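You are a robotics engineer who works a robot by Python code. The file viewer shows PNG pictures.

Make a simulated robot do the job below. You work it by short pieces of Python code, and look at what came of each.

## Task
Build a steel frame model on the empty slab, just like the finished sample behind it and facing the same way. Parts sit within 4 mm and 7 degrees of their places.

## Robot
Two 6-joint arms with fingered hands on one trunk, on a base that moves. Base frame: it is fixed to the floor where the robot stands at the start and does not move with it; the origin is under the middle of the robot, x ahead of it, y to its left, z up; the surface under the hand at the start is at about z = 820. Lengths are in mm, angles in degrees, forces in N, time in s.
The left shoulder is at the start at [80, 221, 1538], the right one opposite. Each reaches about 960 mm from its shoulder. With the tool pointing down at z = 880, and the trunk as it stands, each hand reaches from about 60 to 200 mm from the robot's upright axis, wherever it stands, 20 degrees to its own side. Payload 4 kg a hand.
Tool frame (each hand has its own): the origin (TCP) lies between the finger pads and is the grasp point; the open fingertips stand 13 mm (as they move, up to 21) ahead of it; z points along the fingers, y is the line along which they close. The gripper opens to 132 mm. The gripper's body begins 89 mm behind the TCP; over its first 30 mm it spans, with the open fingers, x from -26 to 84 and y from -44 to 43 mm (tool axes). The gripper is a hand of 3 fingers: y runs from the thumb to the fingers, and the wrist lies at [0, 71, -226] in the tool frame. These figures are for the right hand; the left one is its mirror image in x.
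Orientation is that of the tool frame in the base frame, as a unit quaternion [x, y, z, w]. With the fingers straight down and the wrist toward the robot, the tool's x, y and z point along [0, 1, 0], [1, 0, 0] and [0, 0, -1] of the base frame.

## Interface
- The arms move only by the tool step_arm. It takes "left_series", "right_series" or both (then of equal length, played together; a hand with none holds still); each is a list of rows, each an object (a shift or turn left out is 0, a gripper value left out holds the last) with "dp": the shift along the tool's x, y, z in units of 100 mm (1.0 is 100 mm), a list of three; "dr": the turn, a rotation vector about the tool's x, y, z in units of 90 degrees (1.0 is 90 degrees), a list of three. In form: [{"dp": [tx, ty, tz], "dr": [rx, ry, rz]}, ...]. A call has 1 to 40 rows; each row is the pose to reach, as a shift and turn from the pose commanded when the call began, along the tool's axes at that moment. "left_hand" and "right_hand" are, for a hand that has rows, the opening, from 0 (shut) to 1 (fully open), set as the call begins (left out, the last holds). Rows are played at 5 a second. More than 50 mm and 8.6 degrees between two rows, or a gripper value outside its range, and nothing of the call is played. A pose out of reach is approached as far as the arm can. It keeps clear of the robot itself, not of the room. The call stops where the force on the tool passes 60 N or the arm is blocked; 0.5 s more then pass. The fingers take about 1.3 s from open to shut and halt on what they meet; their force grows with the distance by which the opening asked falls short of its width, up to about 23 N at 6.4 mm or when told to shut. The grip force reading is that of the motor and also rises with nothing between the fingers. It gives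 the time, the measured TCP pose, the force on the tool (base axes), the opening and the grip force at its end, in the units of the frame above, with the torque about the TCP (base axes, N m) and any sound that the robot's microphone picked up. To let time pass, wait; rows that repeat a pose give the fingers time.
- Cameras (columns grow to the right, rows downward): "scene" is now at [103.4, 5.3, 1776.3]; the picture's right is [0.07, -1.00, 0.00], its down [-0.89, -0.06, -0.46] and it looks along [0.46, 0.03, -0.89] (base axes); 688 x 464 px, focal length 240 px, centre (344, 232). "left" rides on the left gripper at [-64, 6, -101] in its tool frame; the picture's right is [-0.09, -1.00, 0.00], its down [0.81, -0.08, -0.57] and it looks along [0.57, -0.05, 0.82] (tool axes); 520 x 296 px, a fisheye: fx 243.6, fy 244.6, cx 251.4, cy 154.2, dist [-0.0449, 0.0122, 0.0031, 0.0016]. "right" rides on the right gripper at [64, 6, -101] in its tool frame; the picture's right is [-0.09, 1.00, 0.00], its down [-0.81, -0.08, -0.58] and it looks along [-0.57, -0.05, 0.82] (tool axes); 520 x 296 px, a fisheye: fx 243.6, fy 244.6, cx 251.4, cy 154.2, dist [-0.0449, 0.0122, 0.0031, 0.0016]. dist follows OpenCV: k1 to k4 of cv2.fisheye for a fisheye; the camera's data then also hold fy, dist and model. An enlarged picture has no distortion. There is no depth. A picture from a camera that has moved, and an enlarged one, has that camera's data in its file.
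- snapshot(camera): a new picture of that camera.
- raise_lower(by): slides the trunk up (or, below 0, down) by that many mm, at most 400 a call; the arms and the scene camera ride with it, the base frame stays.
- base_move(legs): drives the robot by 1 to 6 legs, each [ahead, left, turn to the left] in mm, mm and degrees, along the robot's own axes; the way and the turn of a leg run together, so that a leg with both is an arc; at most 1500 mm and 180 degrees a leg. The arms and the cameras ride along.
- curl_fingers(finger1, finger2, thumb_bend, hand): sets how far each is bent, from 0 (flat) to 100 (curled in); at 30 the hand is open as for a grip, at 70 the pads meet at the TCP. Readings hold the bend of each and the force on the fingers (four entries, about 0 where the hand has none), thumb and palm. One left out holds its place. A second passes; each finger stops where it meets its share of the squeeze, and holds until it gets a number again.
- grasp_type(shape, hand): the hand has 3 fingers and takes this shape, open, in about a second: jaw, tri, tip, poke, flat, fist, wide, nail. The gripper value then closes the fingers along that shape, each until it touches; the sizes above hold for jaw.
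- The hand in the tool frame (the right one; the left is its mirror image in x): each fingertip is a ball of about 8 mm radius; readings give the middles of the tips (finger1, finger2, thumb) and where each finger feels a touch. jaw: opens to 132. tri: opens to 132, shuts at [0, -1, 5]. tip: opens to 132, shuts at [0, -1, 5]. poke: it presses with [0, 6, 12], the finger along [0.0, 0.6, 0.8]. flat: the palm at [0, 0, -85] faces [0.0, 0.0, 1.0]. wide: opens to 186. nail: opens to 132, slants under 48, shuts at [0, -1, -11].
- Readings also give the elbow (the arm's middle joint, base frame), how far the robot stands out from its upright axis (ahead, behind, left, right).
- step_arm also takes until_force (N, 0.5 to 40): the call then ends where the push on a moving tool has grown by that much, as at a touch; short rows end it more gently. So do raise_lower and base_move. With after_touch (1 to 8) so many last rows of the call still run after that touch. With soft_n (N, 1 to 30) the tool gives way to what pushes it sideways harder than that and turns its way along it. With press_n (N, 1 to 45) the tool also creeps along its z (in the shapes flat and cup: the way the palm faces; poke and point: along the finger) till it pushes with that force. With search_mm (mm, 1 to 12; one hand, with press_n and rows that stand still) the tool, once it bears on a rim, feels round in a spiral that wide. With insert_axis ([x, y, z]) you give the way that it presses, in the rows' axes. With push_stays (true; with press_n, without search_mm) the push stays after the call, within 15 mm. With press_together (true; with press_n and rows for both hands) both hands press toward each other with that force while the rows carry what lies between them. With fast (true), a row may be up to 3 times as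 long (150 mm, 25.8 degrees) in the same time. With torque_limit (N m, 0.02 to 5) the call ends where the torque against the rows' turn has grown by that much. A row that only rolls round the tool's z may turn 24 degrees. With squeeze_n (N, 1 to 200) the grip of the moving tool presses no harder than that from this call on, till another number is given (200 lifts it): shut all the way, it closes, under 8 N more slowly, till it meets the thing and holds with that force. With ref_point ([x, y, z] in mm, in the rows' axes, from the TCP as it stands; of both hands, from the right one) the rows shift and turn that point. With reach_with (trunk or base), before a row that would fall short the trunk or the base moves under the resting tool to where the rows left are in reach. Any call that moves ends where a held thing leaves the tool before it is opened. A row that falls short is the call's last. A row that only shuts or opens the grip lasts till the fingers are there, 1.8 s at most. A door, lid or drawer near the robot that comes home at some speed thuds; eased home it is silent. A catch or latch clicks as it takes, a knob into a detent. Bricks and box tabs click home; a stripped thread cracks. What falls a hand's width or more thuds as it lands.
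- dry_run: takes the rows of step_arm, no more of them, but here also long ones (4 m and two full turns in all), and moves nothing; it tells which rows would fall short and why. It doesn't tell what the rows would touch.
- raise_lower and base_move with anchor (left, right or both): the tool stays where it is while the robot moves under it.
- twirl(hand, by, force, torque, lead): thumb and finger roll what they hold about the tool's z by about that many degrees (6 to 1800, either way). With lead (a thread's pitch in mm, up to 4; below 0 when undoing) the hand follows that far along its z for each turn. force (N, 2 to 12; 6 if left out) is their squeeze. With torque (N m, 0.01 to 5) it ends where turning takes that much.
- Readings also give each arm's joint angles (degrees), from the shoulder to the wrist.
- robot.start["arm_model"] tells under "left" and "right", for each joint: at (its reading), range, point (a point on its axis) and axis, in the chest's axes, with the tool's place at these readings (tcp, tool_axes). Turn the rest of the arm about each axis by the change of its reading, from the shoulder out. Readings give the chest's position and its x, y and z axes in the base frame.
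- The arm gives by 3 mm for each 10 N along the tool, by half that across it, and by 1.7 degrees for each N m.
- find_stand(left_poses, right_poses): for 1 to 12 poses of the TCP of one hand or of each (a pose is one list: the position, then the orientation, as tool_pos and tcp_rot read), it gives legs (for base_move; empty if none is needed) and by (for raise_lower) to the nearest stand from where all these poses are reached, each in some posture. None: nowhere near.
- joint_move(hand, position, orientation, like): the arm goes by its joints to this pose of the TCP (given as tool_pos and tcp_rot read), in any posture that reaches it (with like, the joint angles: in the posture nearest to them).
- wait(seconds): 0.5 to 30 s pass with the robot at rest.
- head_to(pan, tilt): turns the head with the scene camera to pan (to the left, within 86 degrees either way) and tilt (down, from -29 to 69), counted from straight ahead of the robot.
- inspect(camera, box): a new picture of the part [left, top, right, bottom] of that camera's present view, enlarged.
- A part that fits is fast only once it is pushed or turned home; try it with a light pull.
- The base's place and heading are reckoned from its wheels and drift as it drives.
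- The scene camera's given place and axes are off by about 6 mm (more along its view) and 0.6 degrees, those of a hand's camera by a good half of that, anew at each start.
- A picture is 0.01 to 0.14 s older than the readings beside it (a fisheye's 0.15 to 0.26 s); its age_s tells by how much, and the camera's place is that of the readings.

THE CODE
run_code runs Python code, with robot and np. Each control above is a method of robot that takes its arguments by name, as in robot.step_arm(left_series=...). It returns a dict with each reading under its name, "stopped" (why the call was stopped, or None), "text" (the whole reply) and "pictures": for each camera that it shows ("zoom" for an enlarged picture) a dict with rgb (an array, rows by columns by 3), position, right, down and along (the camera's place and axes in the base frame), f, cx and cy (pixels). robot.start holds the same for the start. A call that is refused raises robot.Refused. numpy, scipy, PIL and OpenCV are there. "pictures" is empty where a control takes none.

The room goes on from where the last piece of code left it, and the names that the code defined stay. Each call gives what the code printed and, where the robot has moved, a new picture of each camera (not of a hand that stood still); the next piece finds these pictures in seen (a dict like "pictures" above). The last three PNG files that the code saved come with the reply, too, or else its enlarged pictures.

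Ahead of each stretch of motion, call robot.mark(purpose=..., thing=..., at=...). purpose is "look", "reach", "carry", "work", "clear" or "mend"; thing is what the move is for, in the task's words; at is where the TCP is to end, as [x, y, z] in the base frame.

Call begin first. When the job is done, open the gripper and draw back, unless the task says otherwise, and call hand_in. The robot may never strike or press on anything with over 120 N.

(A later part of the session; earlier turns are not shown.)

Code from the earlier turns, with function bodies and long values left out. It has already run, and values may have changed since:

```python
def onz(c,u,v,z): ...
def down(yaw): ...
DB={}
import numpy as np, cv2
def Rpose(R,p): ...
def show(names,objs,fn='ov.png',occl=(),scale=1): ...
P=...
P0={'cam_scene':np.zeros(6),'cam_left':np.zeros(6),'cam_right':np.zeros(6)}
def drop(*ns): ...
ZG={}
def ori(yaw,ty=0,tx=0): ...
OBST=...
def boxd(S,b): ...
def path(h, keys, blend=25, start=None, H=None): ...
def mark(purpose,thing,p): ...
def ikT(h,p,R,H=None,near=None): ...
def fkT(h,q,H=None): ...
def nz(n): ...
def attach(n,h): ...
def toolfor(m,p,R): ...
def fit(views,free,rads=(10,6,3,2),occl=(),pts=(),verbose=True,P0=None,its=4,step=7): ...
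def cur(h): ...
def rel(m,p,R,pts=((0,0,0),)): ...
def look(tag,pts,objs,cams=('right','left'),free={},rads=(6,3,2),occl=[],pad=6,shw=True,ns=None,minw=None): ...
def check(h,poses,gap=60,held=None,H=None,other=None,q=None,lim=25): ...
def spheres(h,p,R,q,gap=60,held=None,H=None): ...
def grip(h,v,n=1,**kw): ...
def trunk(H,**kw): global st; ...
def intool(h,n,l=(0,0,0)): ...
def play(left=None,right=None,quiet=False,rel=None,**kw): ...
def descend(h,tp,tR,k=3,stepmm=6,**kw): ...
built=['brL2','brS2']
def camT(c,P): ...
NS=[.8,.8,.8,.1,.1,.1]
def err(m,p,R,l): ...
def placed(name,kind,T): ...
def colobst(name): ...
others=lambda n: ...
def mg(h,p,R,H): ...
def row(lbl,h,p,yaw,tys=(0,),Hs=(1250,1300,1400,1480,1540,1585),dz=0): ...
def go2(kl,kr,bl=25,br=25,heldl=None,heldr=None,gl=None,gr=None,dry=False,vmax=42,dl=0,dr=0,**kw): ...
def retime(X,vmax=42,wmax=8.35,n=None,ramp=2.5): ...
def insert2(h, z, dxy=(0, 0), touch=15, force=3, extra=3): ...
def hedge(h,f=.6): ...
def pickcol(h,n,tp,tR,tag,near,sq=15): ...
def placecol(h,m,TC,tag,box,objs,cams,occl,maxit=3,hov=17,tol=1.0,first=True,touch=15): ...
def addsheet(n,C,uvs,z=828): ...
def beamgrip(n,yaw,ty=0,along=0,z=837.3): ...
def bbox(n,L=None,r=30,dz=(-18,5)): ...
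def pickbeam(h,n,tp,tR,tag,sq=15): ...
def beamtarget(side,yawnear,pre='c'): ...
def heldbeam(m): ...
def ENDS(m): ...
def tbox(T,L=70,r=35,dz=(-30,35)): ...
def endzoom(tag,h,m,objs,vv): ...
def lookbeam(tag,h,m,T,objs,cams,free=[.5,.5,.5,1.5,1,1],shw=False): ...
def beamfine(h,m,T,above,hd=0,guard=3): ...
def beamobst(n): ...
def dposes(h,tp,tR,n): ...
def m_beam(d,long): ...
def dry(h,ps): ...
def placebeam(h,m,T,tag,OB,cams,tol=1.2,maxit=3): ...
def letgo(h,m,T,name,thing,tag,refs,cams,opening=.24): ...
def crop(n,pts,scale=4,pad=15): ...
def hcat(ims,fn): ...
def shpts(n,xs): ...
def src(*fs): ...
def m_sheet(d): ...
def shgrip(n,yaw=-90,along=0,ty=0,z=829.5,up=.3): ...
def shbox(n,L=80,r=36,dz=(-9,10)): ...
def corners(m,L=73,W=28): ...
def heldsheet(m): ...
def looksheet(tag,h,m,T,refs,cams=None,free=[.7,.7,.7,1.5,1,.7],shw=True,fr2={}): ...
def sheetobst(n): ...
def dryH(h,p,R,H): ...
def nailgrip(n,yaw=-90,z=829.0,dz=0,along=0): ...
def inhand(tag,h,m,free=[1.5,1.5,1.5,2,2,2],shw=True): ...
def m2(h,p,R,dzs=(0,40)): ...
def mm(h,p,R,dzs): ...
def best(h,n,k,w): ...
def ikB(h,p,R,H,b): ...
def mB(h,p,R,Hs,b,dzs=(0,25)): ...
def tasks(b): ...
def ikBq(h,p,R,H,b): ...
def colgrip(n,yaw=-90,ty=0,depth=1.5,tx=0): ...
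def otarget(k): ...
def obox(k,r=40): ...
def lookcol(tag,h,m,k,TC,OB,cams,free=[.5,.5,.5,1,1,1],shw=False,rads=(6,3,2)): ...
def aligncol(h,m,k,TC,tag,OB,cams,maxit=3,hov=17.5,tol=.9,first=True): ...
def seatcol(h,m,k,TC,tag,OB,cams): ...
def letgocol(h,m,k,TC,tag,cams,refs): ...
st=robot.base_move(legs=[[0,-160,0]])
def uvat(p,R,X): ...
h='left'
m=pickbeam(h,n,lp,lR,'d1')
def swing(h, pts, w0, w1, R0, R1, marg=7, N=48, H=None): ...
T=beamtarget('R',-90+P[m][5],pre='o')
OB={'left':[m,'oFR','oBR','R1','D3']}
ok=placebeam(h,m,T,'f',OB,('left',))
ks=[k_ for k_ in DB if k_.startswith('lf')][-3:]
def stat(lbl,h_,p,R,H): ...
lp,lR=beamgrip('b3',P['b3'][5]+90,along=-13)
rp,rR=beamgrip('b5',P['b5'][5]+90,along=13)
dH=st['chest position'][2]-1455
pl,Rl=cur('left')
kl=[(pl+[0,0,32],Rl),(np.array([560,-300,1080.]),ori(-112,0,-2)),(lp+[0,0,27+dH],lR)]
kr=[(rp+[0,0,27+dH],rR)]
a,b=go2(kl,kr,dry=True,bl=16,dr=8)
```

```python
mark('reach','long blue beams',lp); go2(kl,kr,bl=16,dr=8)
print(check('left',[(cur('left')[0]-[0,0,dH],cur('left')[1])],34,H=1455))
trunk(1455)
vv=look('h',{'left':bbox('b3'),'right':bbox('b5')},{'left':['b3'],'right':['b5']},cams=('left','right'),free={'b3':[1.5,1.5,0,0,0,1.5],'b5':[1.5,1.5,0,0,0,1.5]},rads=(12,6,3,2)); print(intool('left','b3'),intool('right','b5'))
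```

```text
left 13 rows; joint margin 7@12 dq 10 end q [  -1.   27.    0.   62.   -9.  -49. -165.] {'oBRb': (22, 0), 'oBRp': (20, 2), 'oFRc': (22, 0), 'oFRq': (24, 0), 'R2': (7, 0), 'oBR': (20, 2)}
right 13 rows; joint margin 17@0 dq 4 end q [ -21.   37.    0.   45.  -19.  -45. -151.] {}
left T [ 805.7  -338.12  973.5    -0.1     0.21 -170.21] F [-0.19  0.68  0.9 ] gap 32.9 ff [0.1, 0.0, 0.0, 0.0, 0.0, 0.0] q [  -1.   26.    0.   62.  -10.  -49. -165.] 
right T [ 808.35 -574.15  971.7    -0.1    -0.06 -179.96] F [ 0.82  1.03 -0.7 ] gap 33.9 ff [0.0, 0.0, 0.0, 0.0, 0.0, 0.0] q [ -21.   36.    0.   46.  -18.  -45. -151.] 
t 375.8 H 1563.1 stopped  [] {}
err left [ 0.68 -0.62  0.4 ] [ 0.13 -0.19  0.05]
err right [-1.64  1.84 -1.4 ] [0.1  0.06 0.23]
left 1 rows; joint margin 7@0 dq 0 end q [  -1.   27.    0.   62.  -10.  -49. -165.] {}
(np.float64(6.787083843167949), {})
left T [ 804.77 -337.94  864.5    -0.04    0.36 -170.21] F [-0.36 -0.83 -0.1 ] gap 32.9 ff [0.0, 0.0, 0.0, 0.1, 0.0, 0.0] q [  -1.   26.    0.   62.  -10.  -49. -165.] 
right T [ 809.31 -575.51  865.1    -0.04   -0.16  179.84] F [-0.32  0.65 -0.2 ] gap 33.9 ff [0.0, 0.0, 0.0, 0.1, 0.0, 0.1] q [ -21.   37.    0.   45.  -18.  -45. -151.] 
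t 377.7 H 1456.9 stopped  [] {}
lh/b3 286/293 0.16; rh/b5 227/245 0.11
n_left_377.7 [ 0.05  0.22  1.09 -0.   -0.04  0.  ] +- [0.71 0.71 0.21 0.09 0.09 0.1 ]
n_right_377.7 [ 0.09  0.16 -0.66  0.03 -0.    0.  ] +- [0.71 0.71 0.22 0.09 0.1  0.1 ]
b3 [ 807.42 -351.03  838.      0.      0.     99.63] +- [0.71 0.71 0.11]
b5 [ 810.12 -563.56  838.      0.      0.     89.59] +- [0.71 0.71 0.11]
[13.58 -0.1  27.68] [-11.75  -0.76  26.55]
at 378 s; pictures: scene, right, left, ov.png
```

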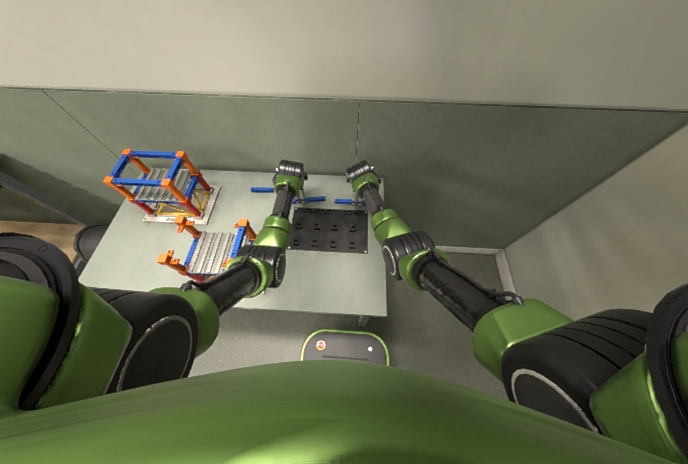

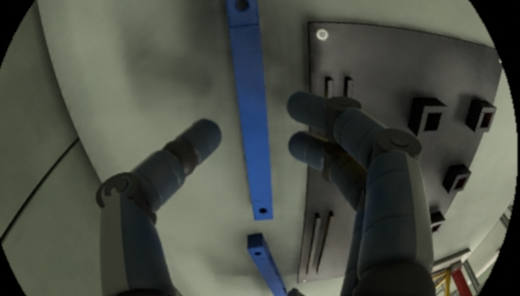

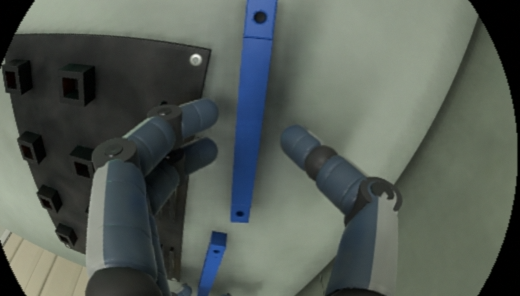

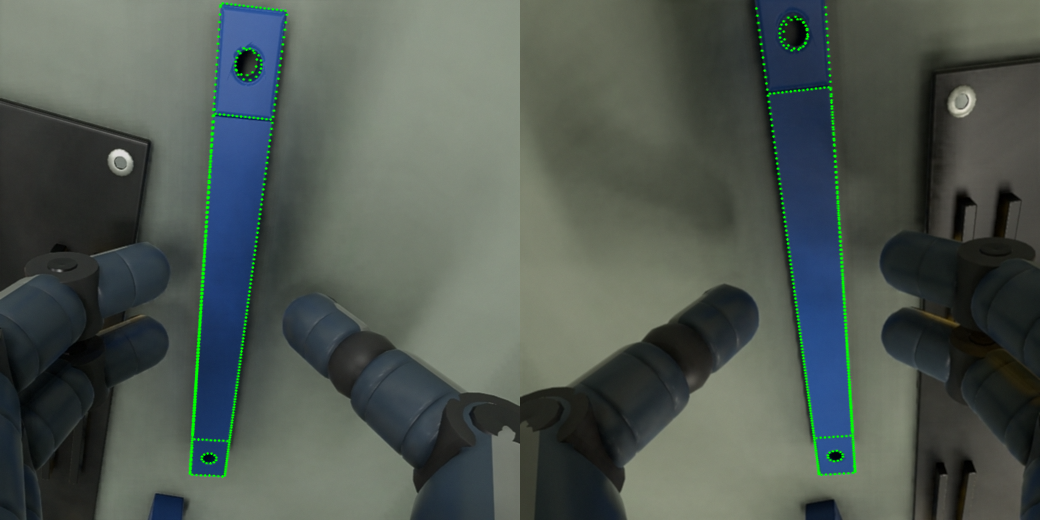

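```python
for k_,uv in(('lh',(151,140)),('lh',(100,520)),('rh',(933-520,72)),('rh',(916-520,520))):
    print(k_,onz(camT(DB[k_],P),*uv,829),onz(camT(DB[k_],P),*uv,821))
for h_,n_,al in(('left','b3',-13),('right','b5',13)):
    p,R=beamgrip(n_,P[n_][5]+90,along=al); print([(p+R@np.array(t)).round(1) for t in st[h_+'_fingertips']])
```

```text
lh [ 773.19 -303.43  829.  ] [ 772.39 -305.11  821.  ]
lh [ 776.81 -496.08  829.  ] [ 776.22 -508.66  821.  ]
rh [ 774.26 -625.77  829.  ] [ 772.48 -625.14  821.  ]
rh [ 772.83 -425.99  829.  ] [ 770.97 -413.82  821.  ]
[array([ 778.9, -329.9,  832.8]), array([ 783.2, -354. ,  832.4]), array([ 829.1, -334.6,  833. ])]
[array([ 784.5, -588.3,  832.9]), array([ 784.6, -564.7,  832.6]), array([ 835.8, -576.6,  833.7])]
at 378 s; pictures: none, as the robot has not moved
```

```python
def pickbeam2(h,n,tp,tR,tag,op=.19,sq=15):
    descend(h,tp+hedge(h),tR,quiet=True,until_force=5,stepmm=5,**{h+'_hand':op})
    look(tag,bbox(n),[n],cams=(h,),shw=False,rads=(8,4,2)); e=tR.T@(cur(h)[0]-tp); print('grip error in tool',e,st['stopped'],st[h+'_finger forces'],st[h+'_finger_gap'])
    if st['stopped'] or e[2]<-2.5: return None
    t0=st['time']; grip(h,0.0,squeeze_n=sq)
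    P['n_%s_%.1f'%(h,st['time'])]=P['n_%s_%.1f'%(h,t0)].copy()
    m=attach(n,h); ZG[n]=0; f=np.array(st[h+'_fingertips']); P[m][0]=(f[:2,1].mean()+f[2,1])/2+.5; P[m][2]=4.6; P[m][3]=-4.5*np.sign(-P[m][5])
    look(tag+'g',bbox(m),[m],cams=(h,),free={m:[1.5,1.5,1.5,3,3,2]},ns=[0]*6,rads=(14,10,6,3,2))
    return m
lp,lR=beamgrip('b3',P['b3'][5]+90,along=-13); mark('reach','long blue beam',lp)
ml=pickbeam2('left','b3',lp+[.7,0,0],lR,'i',op=.185)
```

```text
li/b3 229/241 0.12
n_left_379.5 [-0.61  0.53  0.83 -0.01  0.   -0.19] +- [0.03 0.05 0.18 0.09 0.1  0.03]
grip error in tool [-0.42  0.74 -0.23] None [0.0, 0.0, 0.0, 0.0, 0.1, 0.1] 23.6
left T [ 805.33 -337.57  835.9    -0.11   -0.3  -170.01] F [ 0.27  0.07 -0.2 ] gap 10.1 ff [8.1, 7.5, 0.0, 0.1, 14.5, 0.0] q [  -1.   28.    0.   55.  -10.  -44. -164.] [[-12.4, 9.9, 4.0], [12.1, 9.9, 2.9], [-0.5, -5.5, 2.7]]
t 380.7 H 1456.9 stopped  [] {}
[[-12.6, 11.9, 4.5], [11.6, 12.4, 5.0], [-0.3, -10.7, 2.3]]
lig/b3_h 224/236 0.16
n_left_380.7 [-0.61  0.53  0.83 -0.01  0.   -0.19] +- []
b3_h [  2.32  13.82   4.7   -5.19  -0.62 -90.04] +- [0.04 0.06 0.22 0.56 0.17 0.04]
at 381 s; pictures: scene, left, ov.png
```

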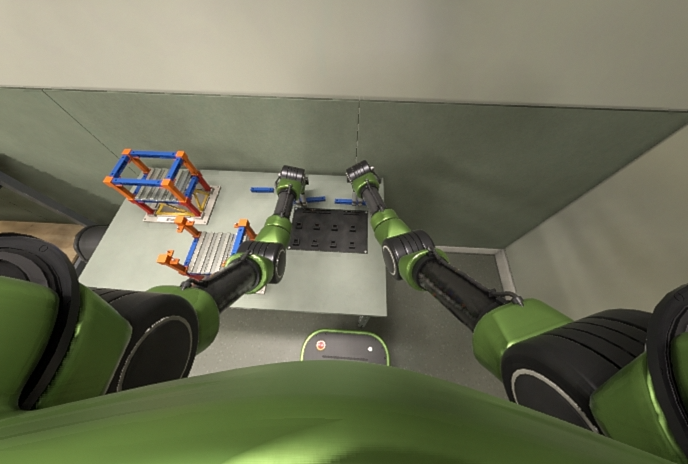

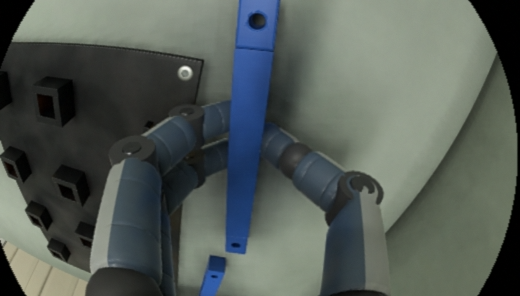

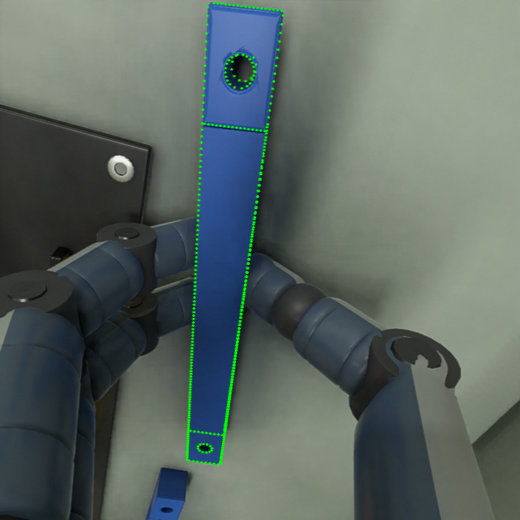

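```python
rp,rR=beamgrip('b5',P['b5'][5]+90,along=13); mark('reach','long blue beam',rp)
mr=pickbeam2('right','b5',rp+[.3,0,0],rR,'j',op=.2)
assert mr
T=beamtarget('B',180+P[ml][5],pre='o'); mark('carry','long blue beam to the top back side',toolfor(ml,*T)[0])
trunk(1520)
```

```text
rj/b5 228/240 0.16
n_right_382.4 [ 0.65 -0.69  0.83  0.02  0.01 -0.08] +- [0.03 0.07 0.19 0.09 0.1  0.03]
grip error in tool [-0.7   1.39 -0.03] None [0.0, 0.0, 0.0, 0.1, 0.0, 0.0] 27.5
right T [ 808.5  -575.51  836.      0.06   -0.1   179.43] F [-0.6  -0.24 -0.4 ] gap 10.7 ff [7.2, 7.3, 0.1, 0.1, 13.5, 0.1] q [ -21.   39.    0.   36.  -21.  -39. -147.] [[11.8, 8.7, 4.3], [-11.6, 8.6, 2.7], [-0.9, -7.5, 0.5]]
t 384.2 H 1456.9 stopped  [] {}
[[12.8, 9.8, 3.9], [-11.9, 10.6, 4.7], [0.2, -12.0, 1.8]]
rjg/b5_h 221/238 0.14
n_right_384.2 [ 0.65 -0.69  0.83  0.02  0.01 -0.08] +- []
b5_h [  0.39 -13.07   5.54  -5.56   0.92 -89.62] +- [0.04 0.08 0.26 0.58 0.18 0.04]
pin distance 149.6384755148911
left T [ 805.55 -338.39  898.     -0.11   -0.3  -170.01] F [ 1.02 -1.04 -0.5 ] gap 8.1 ff [8.4, 9.0, 0.0, 0.1, 16.0, 0.0] q [  -1.   28.    0.   56.  -10.  -44. -164.] [[-11.8, 8.6, 3.6], [12.1, 9.2, 3.3], [0.6, -7.0, 2.4]]
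right T [ 809.74 -575.75  899.1    -0.04   -0.16  179.37] F [-0.41  0.69  0.4 ] gap 10.8 ff [7.2, 7.4, 0.0, 0.1, 13.5, 0.0] q [ -21.   39.    0.   36.  -21.  -39. -147.] [[11.1, 7.6, 3.3], [-12.6, 7.6, 3.1], [-0.1, -8.4, 2.5]]
t 385.6 H 1518.7 stopped  [] {}
at 386 s; pictures: scene, right, left, ov.png
```

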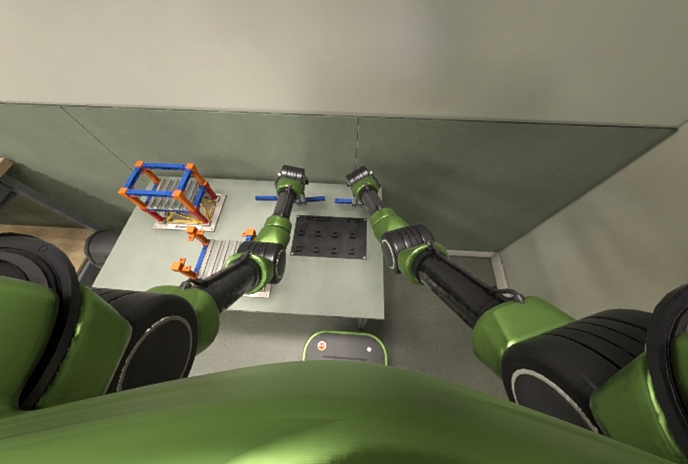

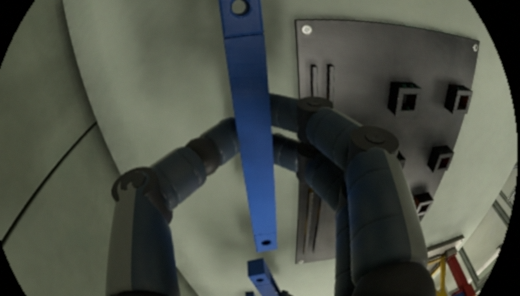

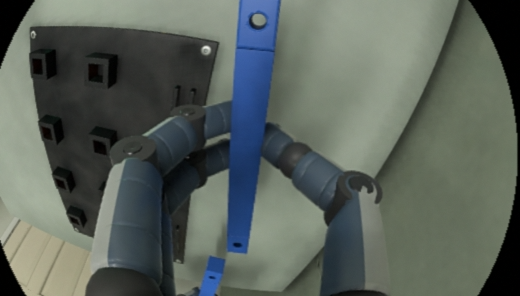

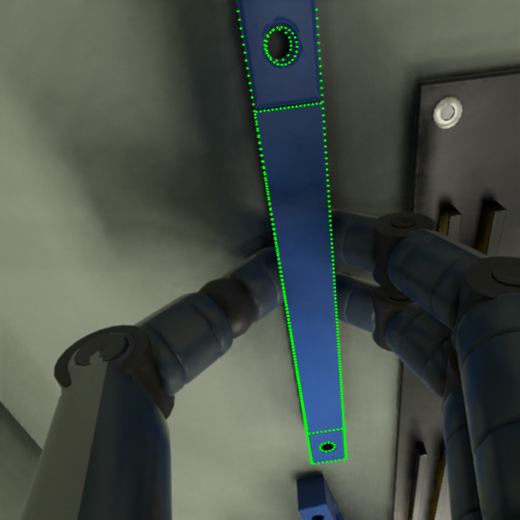

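```python
h='left'; m=ml; lp,lR=toolfor(m,T[0]+[0,0,27],T[1]); print(Rpose(lR@down(0).T,lp),ikT(h,lp,lR))
pl,Rl=cur('left'); pr,Rr=cur('right')
mid=(np.array([745,-345,975.]),ori(-88))
kl=[mid]; kr=[(np.array([640,-640,1020.]),ori(180,0,-3))]
a,b=go2(kl,kr,heldl=heldbeam(ml),heldr=heldbeam(mr),dry=True); print([int(mg('left',*x,None)) for x in a])
qm=ikT(h,*mid)[1]
keys,A=swing(h,[mid[0],(715,-300,1050),(680,-210,1095),(620,-130,1100),lp+[12,0,13]],-88,180+Rpose(lR@down(0).T,lp)[5]-(180 if Rpose(lR@down(0).T,lp)[5]>0 else -180),mid[1],lR); print(A.round())
ps2=retime(path(h,keys+[(lp,lR)],blend=14,start=(*mid,qm)),vmax=40,ramp=2); check(h,ps2,16,heldbeam(m),q=qm,other=[b[-1]])
for p,R in ps2[::3]: print(Rpose(R@down(0).T,p).round(),int(ikT('left',p,R)[0]))
```

```text
[ 558.12 -106.08 1075.04    0.62   -5.19 -179.76] (np.float64(21.206662850431925), array([ 37.04,   7.48,   0.  , 115.99,  20.39, -93.79, 150.75]))
left 13 rows; joint margin 11@0 dq 10 end q [  -7.   29.    0.   66.  -40. -100.  -86.] {}
right 13 rows; joint margin 10@7 dq 14 end q [ -20.    8.    0.  106.  -12.  -78. -162.] {}
every row is in reach
[10, 17, 27, 36, 44, 47, 42, 36, 30, 24, 19, 15, 14]
[ 0.  3.  8. 15. 24. 28. 32. 35. 38. 40. 42. 44. 45. 46. 47. 47. 48. 48. 48. 48. 48. 48. 48. 47. 47. 46. 46. 45. 43. 42. 40. 38. 35. 33. 30. 27. 24. 21. 17. 14. 11.  8.  5.  3.  2.  1.  0.  0.  0.]
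left 38 rows; joint margin 8@15 dq 8 end q [ 37.   7.   0. 116.  20. -94. 151.] {'oBRc': (6, 25), 'oBRq': (2, 26), 'oBR': (8, 28), 'oBRb': (23, 27), 'R2': (17, 37), 'oBL': (9, 37), 'oBLp': (15, 37)}
[ 744. -344.  977.    1.   -0.  -86.] 13
[ 737. -334.  994.   15.   -6.  -71.] 11
[ 730. -322. 1012.   28.  -19.  -58.] 12
[ 720. -306. 1035.   28.  -35.  -40.] 11
[ 710. -284. 1055.   13.  -47.  -12.] 9
[ 699. -258. 1071.  -12.  -49.   25.] 7
[ 687. -230. 1084.  -31.  -40.   57.] 9
[ 672. -202. 1093.  -38.  -26.   80.] 11
[ 655. -177. 1097.  -33.  -12.   98.] 12
[ 637. -155. 1098.  -22.   -3.  116.] 13
[ 618. -136. 1097.   -9.   -1.  136.] 13
[ 595. -119. 1093.   -1.   -4.  159.] 15
[ 565. -106. 1082.    1.   -5. -180.] 20
at 386 s; pictures: scene
```

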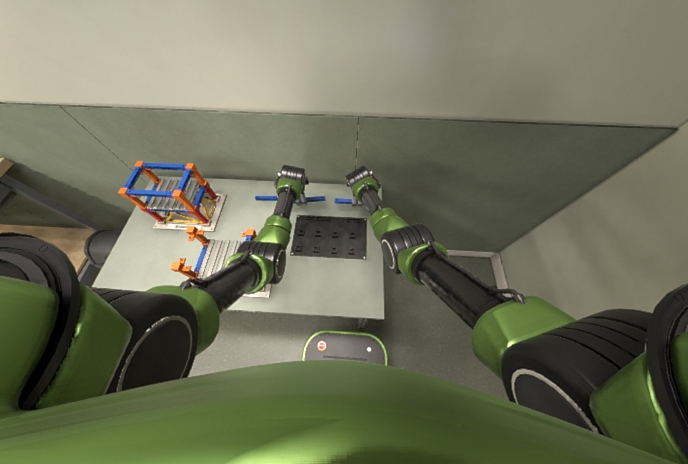

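```python
for wp in ([(735,-295,1050),(715,-195,1105),(650,-110,1115)],[(740,-290,1060),(722,-180,1115),(655,-100,1122)]):
    keys,A=swing(h,[mid[0]]+wp+[lp+[14,0,16]],-88,180.2,mid[1],lR)
    ps2=retime(path(h,keys+[(lp,lR)],blend=14,start=(*mid,qm)),vmax=40,ramp=2); check(h,ps2[:-3],16,heldbeam(m),q=qm,other=[b[-1]],lim=40); print(len(ps2),A.max())
```

```text
left 35 rows; joint margin 10@17 dq 8 end q [ 36.  13.   0. 112.  26. -99. 143.] {'oBRc': (35, 27), 'oBRq': (31, 28), 'oBR': (28, 34), 'R2': (39, 34)}
38 50.283083200383686
left 35 rows; joint margin 9@16 dq 8 end q [ 36.  13.   0. 112.  26. -99. 143.] {'oBRq': (37, 34), 'oBR': (30, 34)}
38 50.850140517851315
at 386 s; pictures: none, as the robot has not moved
```

```python
go2(kl,kr,heldl=heldbeam(ml),heldr=heldbeam(mr))
p0,R0=cur(h); keys,A=swing(h,[p0,(735,-295,1050),(715,-195,1105),(650,-110,1115),lp+[14,0,16]],-88,180.2,R0,lR)
ps=retime(path(h,keys+[(lp,lR)],blend=14),vmax=40,ramp=2); mm_,b_=check(h,ps,16,heldbeam(m)); assert dry(h,ps) and len(ps)<=40 and min(v[0] for v in b_.values())>6
play(left=ps)
OB={'left':[m,'oBL','oBR','R2','D1','D2','D3'],'scene':[m,'oBL','oBR','oFR','R2','D3','D2','slab']}
vv=lookbeam('k',h,m,T,OB,('left','scene'),free=[1,1,1,2,1.5,1.5],shw=True)
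```

```text
left 13 rows; joint margin 11@0 dq 10 end q [  -7.   29.    0.   66.  -40. -100.  -86.] {}
right 13 rows; joint margin 10@7 dq 14 end q [ -20.    8.    0.  106.  -12.  -78. -162.] {}
left T [ 743.59 -342.54  978.     -0.39   -0.13  -88.48] F [ 1.18 -0.56 -0.1 ] gap 8.2 ff [8.7, 9.8, 0.0, 0.1, 16.1, 0.1] q [  -7.   29.    0.   66.  -40. -100.  -87.] [[-11.2, 9.2, 4.7], [12.0, 8.8, 2.3], [-0.8, -7.0, 2.1]]
right T [ 638.5  -641.55 1019.9     0.02   -2.77  179.79] F [ 0.19  0.12 -0.6 ] gap 10.0 ff [8.7, 8.1, 0.0, 0.1, 15.6, 0.0] q [ -20.    7.    0.  106.  -12.  -78. -161.] [[11.8, 7.2, 4.4], [-11.9, 6.6, 2.5], [0.2, -9.1, 1.8]]
t 389.3 H 1518.8 stopped  [] {}
err left [-1.41  2.46  3.  ] [-0.14  0.39 -0.48]
err right [-1.5  -1.55 -0.1 ] [-0.02 -0.23 -0.21]
left 38 rows; joint margin 9@17 dq 8 end q [ 37.   8.   0. 116.  20. -94. 151.] {'oBR': (9, 37), 'oBRq': (14, 37), 'oBL': (9, 37), 'oBLp': (15, 37), 'R2': (17, 37)}
every row is in reach
left T [ 557.73 -105.07 1074.4     0.73   -5.4  -179.74] F [ 0.12  0.62 -0.7 ] gap 8.1 ff [10.0, 10.8, 0.1, 0.1, 16.3, 0.0] q [ 37.   8.   0. 116.  20. -94. 151.] [[-11.6, 9.7, 3.7], [11.2, 9.6, 3.4], [0.6, -7.6, 1.9]]
t 397.8 H 1519.3 stopped  [] {}
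b3_h [  1.27  14.03   4.31  -3.67  -0.56 -89.38]
rel rot [0.22 1.68 0.77] [-1.25  1.71 26.9 ] [ 0.72  1.73 26.29]
at 398 s; pictures: scene, right, left, ov.png
```

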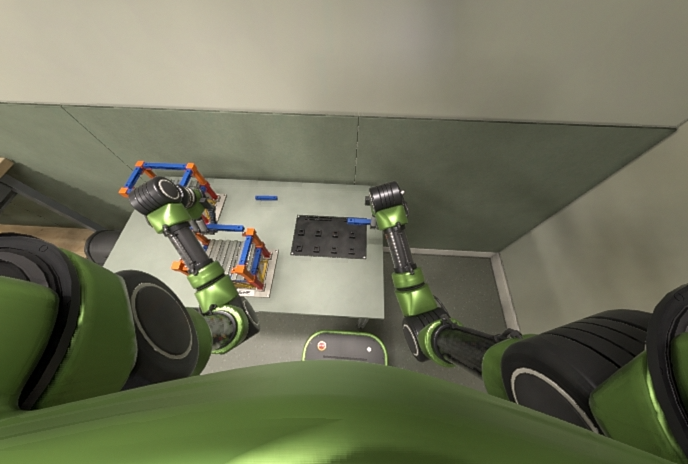

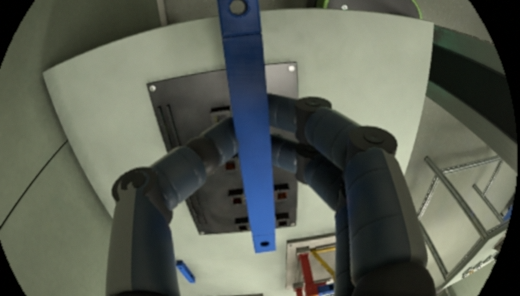

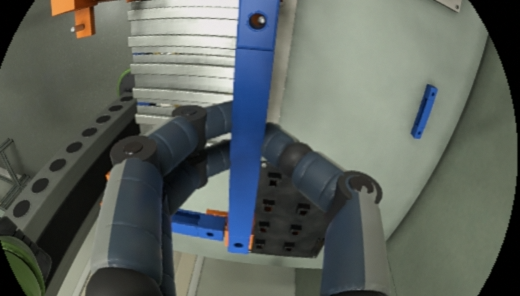

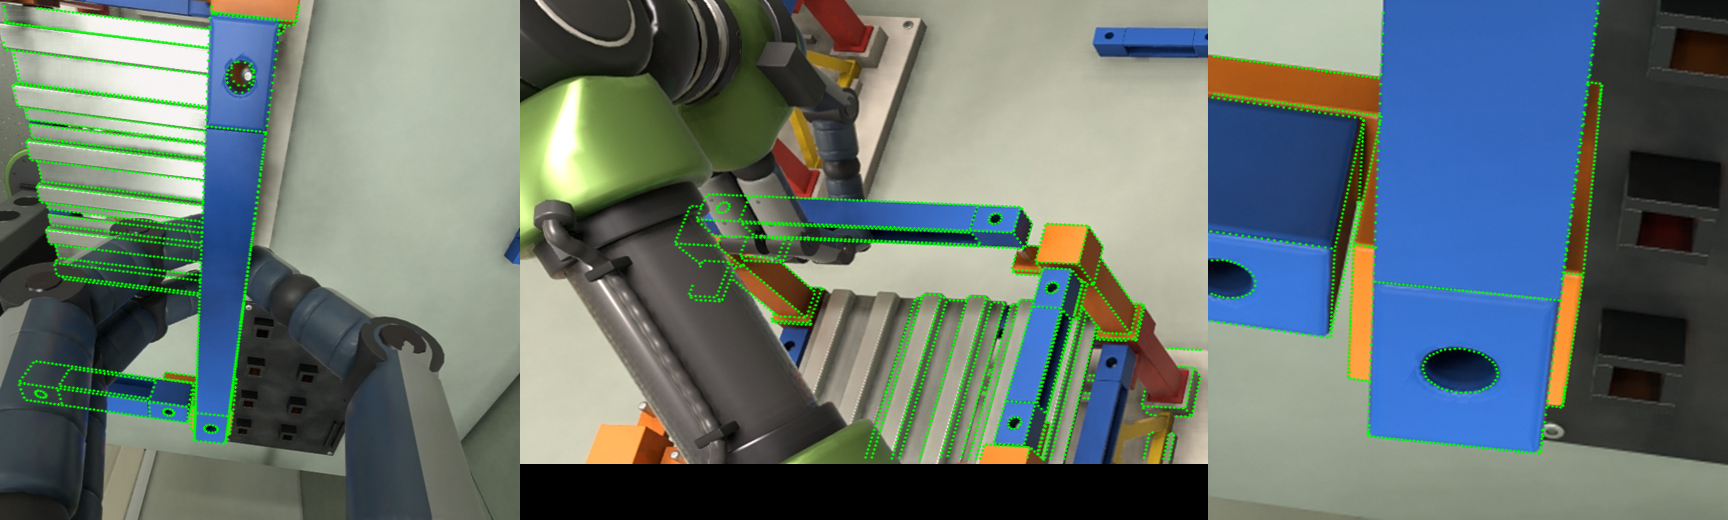

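```python
fit(vv,{m:[.5,.5,.5,1,1,.5],'oBL':[.7,.7,.2,.3,.3,.7],'oBR':[.4,.4,.2,.2,.2,.5],nz('lk'):NS,nz('sk'):NS},rads=(3,2),P0=P0)
T=beamtarget('B',180+P[m][5],pre='o'); rel(m,*T,ENDS(m))
ok=placebeam(h,m,T,'m',OB,('left','scene')); print(ok)
ks=[k_ for k_ in DB if k_.startswith('lm')][-2:]+[[k_ for k_ in DB if k_.startswith('sm')][-1]]; show(ks,{n_:[m,'oBL','oBR'] for n_ in ks},'ov.png',occl=built)
```

```text
lk 0.39; sk 0.50; lke0 0.56; lke1 0.50
b3_h [  1.27  14.07   4.16  -3.64  -0.47 -89.37] +- [0.01 0.02 0.06 0.15 0.04 0.01]
oBL [ 556.46  -18.75 1055.51    0.09   -0.3   -89.79] +- [0.16 0.1  0.18 0.07 0.06 0.3 ]
oBR [ 556.88 -220.38 1056.      0.12    0.1  -179.8 ] +- [0.06 0.12 0.08 0.11 0.09 0.12]
n_left_397.8 [-0.07  1.23  0.55  0.18 -0.    0.01] +- [0.1  0.11 0.06 0.05 0.05 0.04]
n_scene_397.8 [-0.18 -1.81  1.09  0.07  0.04  0.06] +- [0.55 0.43 0.52 0.03 0.04 0.04]
pin distance 149.56993109336332
rel rot [-0.03  1.77  0.82] [-1.44  1.74 26.24] [ 0.7   1.76 26.29]
b3_h [  1.25  14.41   4.31  -3.35  -0.71 -89.38]
rel rot [0.19 0.44 0.13] [-1.06  0.19 15.07] [-0.74  0.19 14.58]
left T [ 559.58 -106.48 1049.2     0.71   -3.7   179.51] F [-0.25  0.37  0.9 ] gap 8.5 ff [10.7, 11.3, 0.1, 0.1, 18.1, 0.0] q [ 37.   5.   0. 114.  22. -89. 148.] [[-11.5, 8.2, 4.4], [11.2, 9.4, 2.7], [0.0, -6.9, 3.0]]
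t 401.6 H 1519.2 stopped stopped in row 8 (left hand): the force on the tool changed by as much as was asked; the commanded pose now li [] {}
b3_h [  1.15  14.27   4.86  -4.1   -0.87 -89.39]
rel rot [ 0.18 -0.4   0.13] [ 0.4  -0.46  1.97] [ 0.75 -0.45  1.52]
True
at 402 s; pictures: scene, left, ov.png
```

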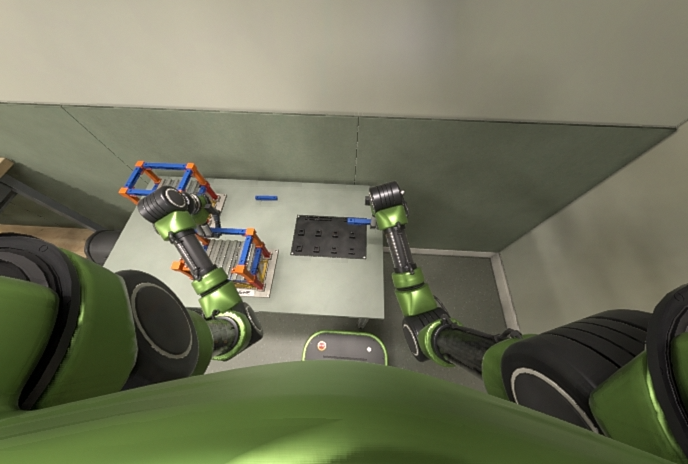

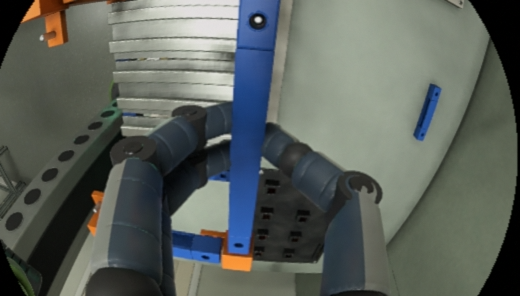

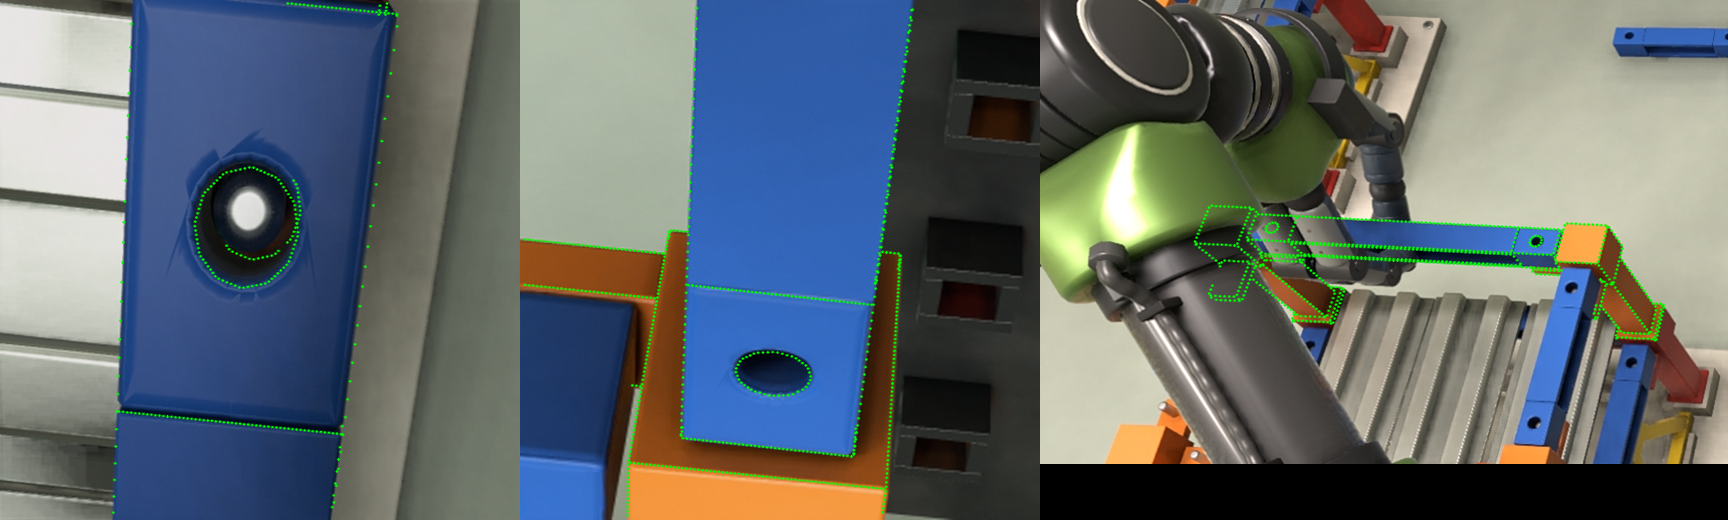

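```python
mark('work','long blue beam pressed home',cur(h)[0]-[0,0,2])
p0,R0=cur(h); play(left=[(p0-[0,0,z],R0) for z in(1.2,2.4,3.6,4.5)],rel=True,until_force=7)
lookbeam('n',h,m,T,OB,('left','scene'),free=[1,1,1,2,1.5,1.5])
letgo(h,m,T,'B2','long blue beam','o',['oBL','oBR','R2'],('left','scene'),opening=.25); drop(m)
```

```text
left T [ 558.72 -106.56 1049.3     0.71   -3.7   179.51] F [ 0.82 -0.58  0.5 ] gap 8.5 ff [10.9, 11.6, 0.1, 0.0, 18.7, 0.0] q [ 37.   5.   0. 114.  22. -89. 148.] [[-12.0, 8.8, 4.0], [11.0, 9.1, 3.6], [0.1, -7.5, 3.2]]
t 403.0 H 1519.2 stopped stopped in row 4 (left hand): the force on the tool changed by as much as was asked; the commanded pose now li [] {}
b3_h [  1.11  14.3    4.94  -3.96  -0.94 -89.43]
rel rot [ 0.23 -0.2   0.05] [0.74 0.36 2.27] [0.87 0.36 1.68]
left T [ 558.55 -106.46 1049.      0.71   -3.7   179.51] F [0.4  0.69 0.3 ] gap 33.6 ff [0.0, 0.0, 0.0, 0.0, 0.0, 0.0] q [ 37.   5.   0. 114.  22. -89. 148.] 
t 404.2 H 1519.3 stopped  [] {}
[[-12.3, 24.7, 5.4], [11.8, 23.7, 4.9], [0.8, -26.3, 3.9]]
lo 0.17; so 0.31
n_left_404.2 [-0.4   0.5  -0.31  0.04 -0.02  0.04] +- [0.2  0.21 0.21 0.06 0.06 0.06]
n_scene_404.2 [-0.16 -0.44 -0.03  0.03  0.03  0.04] +- [0.67 0.68 0.66 0.04 0.04 0.06]
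B2 [ 557.29 -120.09 1053.59   -0.26    0.18   90.03] +- [0.2  0.21 0.27 0.56 0.18 0.08]
oBL [ 556.69  -18.39 1055.49    0.03   -0.64  -89.72] +- [0.28 0.24 0.19 0.21 0.26 0.61]
oBR [ 556.74 -220.3  1055.97    0.     -0.03 -180.2 ] +- [0.22 0.23 0.16 0.17 0.17 0.39]
R2 [ 491.48 -220.33 1053.75    0.14    0.09 -179.97] +- [0.2  0.18 0.16 0.38 0.24 0.18]
rel rot [-0.18 -0.26 -0.06] [ 0.74 -0.5   0.27] [ 0.58 -0.5   0.73]
at 404 s; pictures: scene, left, ov.png
```

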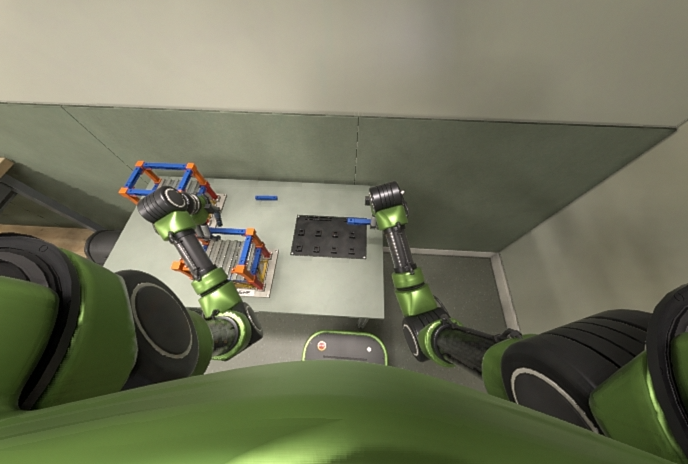

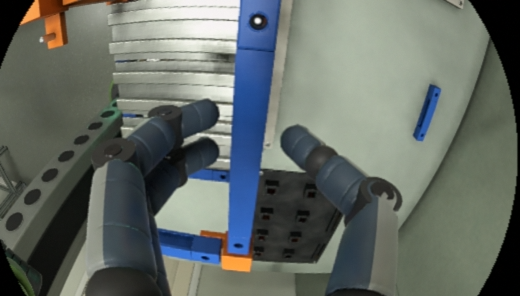

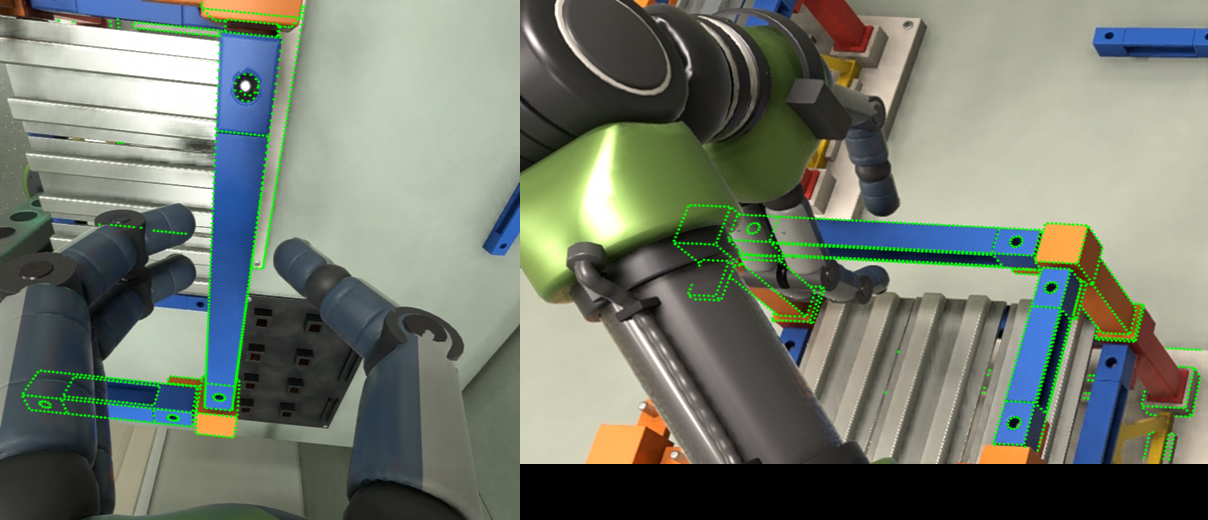

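```python
n='lb2'; lp,lR=beamgrip(n,P[n][5]+90); H2=1420; dH=st['chest position'][2]-H2; pl,Rl=cur('left')
OBST['top']=(415,569,-234,-7,1030,1056)
stat('hover','left',lp+[0,0,22],lR,H2); stat('grip','left',lp,lR,H2); OBST.pop('top')
kl=[(pl+[0,0,32],Rl),(np.array([640,-115,1078.]),Rl),(lp+[0,0,22+dH],lR)]
ps=retime(path('left',kl,blend=16)); check('left',ps,34); dry('left',ps+[(lp+[0,0,dH-2],lR)]); print([(x[0]-pl).round() for x in ps[:4]])
check('right',[(cur('right')[0]-[0,0,dH],cur('right')[1])],12,heldbeam(mr),H=H2)
```

```text
hover 1420 margin 13 q [ 18.  44.   0.  37.  14. -43. 158.] clear {'top': 38, 'sample': 131, 'table': 26} elbow [ 459. -251. 1176.]
grip 1420 margin 16 q [ 18.  47.   0.  28.  16. -36. 156.] clear {'top': 38, 'sample': 131, 'table': 4} elbow [ 471. -248. 1192.]
left 11 rows; joint margin 13@8 dq 13 end q [ 18.  44.   0.  37.  14. -43. 158.] {'B2': (8, 0)}
every row is in reach
[array([ 0., -0.,  8.]), array([ 6., -1., 31.]), array([46., -5., 30.]), array([ 86., -10.,  26.])]
right 1 rows; joint margin 11@0 dq 0 end q [ -20.    8.    0.  105.  -12.  -77. -161.] {}
at 404 s; pictures: scene
```

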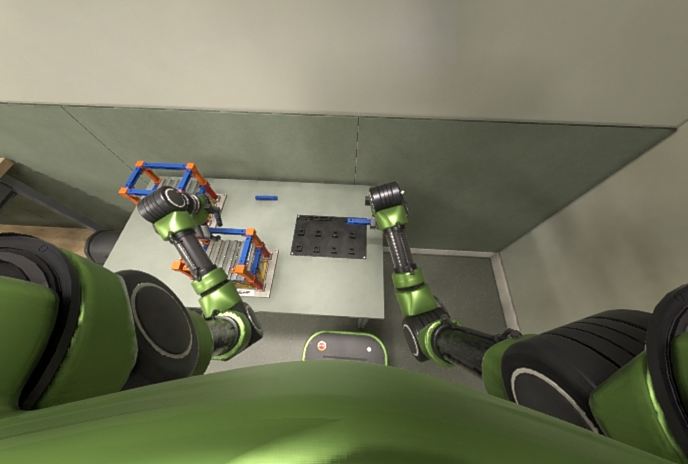

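```python
mark('reach','short blue beam',lp); play(left=ps); trunk(H2)
h='left'; vv=look('p',bbox(n),[n],cams=(h,),free={n:[1.5,1.5,0,0,0,1.5]},rads=(12,6,3,2)); print(intool(h,n))
```

```text
left T [ 853.21 -150.53  958.7     0.26    0.01 -177.54] F [0.14 0.04 0.1 ] gap 33.6 ff [0.1, 0.0, 0.1, 0.0, 0.0, 0.0] q [ 18.  43.   0.  39.  14. -44. 158.] 
t 407.0 H 1518.9 stopped  [] {}
left T [ 853.3  -149.77  859.8     0.3     0.17 -177.44] F [-0.41 -0.11  0.1 ] gap 33.6 ff [0.0, 0.1, 0.0, 0.0, 0.0, 0.0] q [ 18.  43.   0.  39.  14. -44. 159.] 
right T [ 637.8  -639.54  921.      0.02   -2.77  179.79] F [-1.2   0.92 -1.7 ] gap 10.0 ff [8.5, 9.4, 0.0, 0.0, 16.7, 0.0] q [ -20.    7.    0.  106.  -12.  -78. -161.] [[12.0, 7.4, 4.2], [-12.1, 7.2, 3.2], [0.0, -9.1, 2.5]]
t 408.7 H 1419.0 stopped  [] {}
lp/lb2 183/205 0.22
n_left_408.7 [-0.27  0.06  1.8  -0.01  0.    0.  ] +- [0.71 0.71 0.2  0.1  0.1  0.1 ]
lb2 [ 852.44 -147.84  836.      0.      0.     92.7 ] +- [0.71 0.71 0.12]
[-2.03  0.57 23.69]
at 409 s; pictures: scene, right, left, ov.png
```

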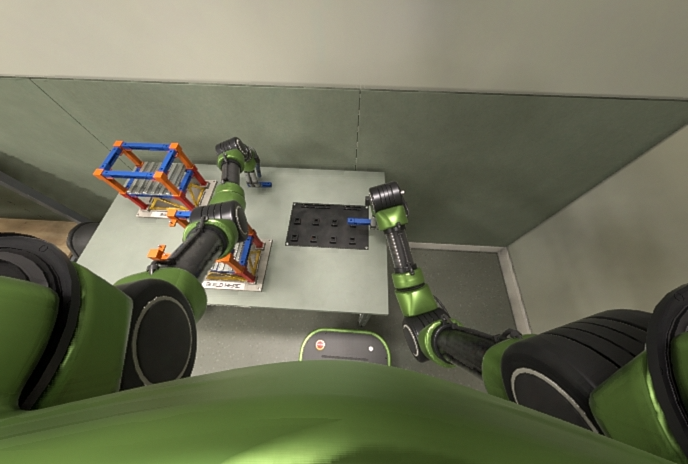

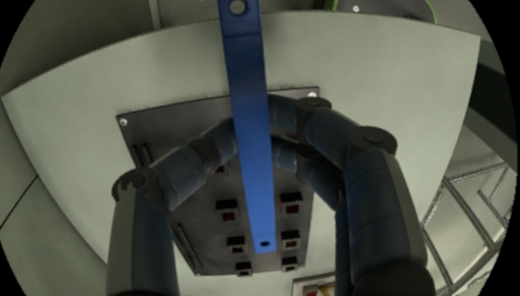

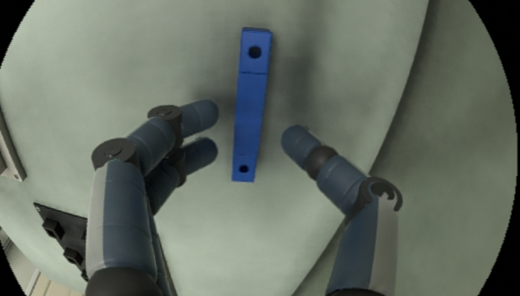

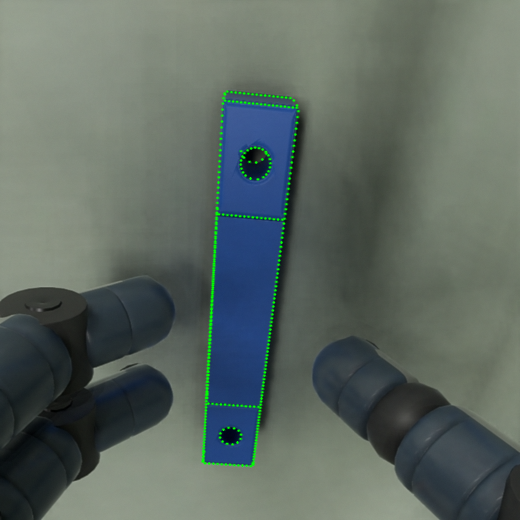

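```python
lp,lR=beamgrip(n,P[n][5]+90); m=ml=pickbeam2(h,n,lp,lR,'q',op=.22); assert m
T=beamtarget('L',-90+P[m][5],pre='o'); mark('carry','short blue beam to the top left side',toolfor(m,*T)[0])
trunk(1512)
lp,lR=toolfor(m,T[0]+[0,0,27],T[1]); print(Rpose(lR@down(0).T,lp),ikT(h,lp,lR)); pl,Rl=cur(h)
for wp in([(770,-125,1060),(670,-80,1120),(560,-25,1120)],[(760,-130,1075),(660,-70,1130),(550,-10,1125)]):
    keys,A=swing(h,[pl]+wp+[lp+[4,0,15]],182.5,Rpose(lR@down(0).T,lp)[5],Rl,lR)
    ps=retime(path(h,keys+[(lp,lR)],blend=14),vmax=40,ramp=2); check(h,ps[:-3],16,heldbeam(m),lim=35); print(len(ps),A.max()); dry(h,ps)
```

```text
lq/lb2 183/207 0.16
n_left_410.6 [ 0.19  0.35 -0.21  0.02  0.   -0.01] +- [0.03 0.08 0.17 0.09 0.1  0.05]
grip error in tool [ 0.77 -0.39  2.21] None [0.0, 0.0, 0.1, 0.0, 0.9, 0.0] 28.3
left T [ 851.27 -148.49  835.3    -0.2    -0.11 -177.03] F [ 0.33 -0.42 -0.2 ] gap 7.8 ff [8.0, 9.4, 0.0, 0.0, 17.1, 0.0] q [ 18.  46.   0.  30.  15. -37. 157.] [[-11.8, 9.3, 3.7], [10.9, 8.8, 4.1], [-0.1, -6.7, 2.7]]
t 412.2 H 1419.0 stopped  [] {}
[[-11.8, 11.2, 4.9], [11.2, 11.2, 4.9], [-0.2, -10.8, 4.0]]
lqg/lb2_h 177/210 0.18
n_left_412.2 [ 0.19  0.35 -0.21  0.02  0.   -0.01] +- []
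lb2_h [  1.58  -0.65   4.17  -6.15  -0.06 -89.48] +- [0.04 0.1  0.24 0.59 0.23 0.06]
pin distance 78.16122423688343
left T [ 851.95 -149.92  927.     -0.1    -0.05 -177.03] F [-0.2  -0.35 -0.5 ] gap 7.8 ff [8.2, 9.7, 0.0, 0.0, 17.2, 0.0] q [ 18.  46.   0.  30.  15. -37. 157.] [[-11.9, 9.4, 4.2], [10.9, 8.3, 4.2], [-0.5, -7.0, 1.6]]
right T [ 638.16 -641.13 1012.9     0.02   -2.77  179.79] F [-0.41 -0.11 -1.5 ] gap 9.8 ff [8.7, 9.1, 0.0, 0.0, 16.1, 0.1] q [ -20.    7.    0.  106.  -12.  -78. -161.] [[11.7, 7.1, 3.9], [-11.7, 6.2, 3.1], [-0.6, -9.2, 2.0]]
t 414.1 H 1511.9 stopped  [] {}
[ 492.28  -18.13 1075.98    0.12   -6.15  -89.77] (np.float64(16.123269567870977), array([  42.76,    9.84,    0.  ,  114.48,  -24.78,  -98.88, -141.39]))
left 37 rows; joint margin 9@22 dq 10 end q [  39.   11.    0.  116.  -32. -102. -128.] {'wall': (65, 0), 'B2': (23, 30), 'oBLp': (33, 31), 'oBL': (31, 31)}
40 53.23166592483772
every row is in reach
left 37 rows; joint margin 9@22 dq 9 end q [  40.   12.    0.  116.  -32. -103. -128.] {'wall': (65, 0), 'B2': (30, 30), 'oBL': (32, 31)}
40 53.83207450575797
every row is in reach
at 414 s; pictures: scene, right, left, ov.png
```

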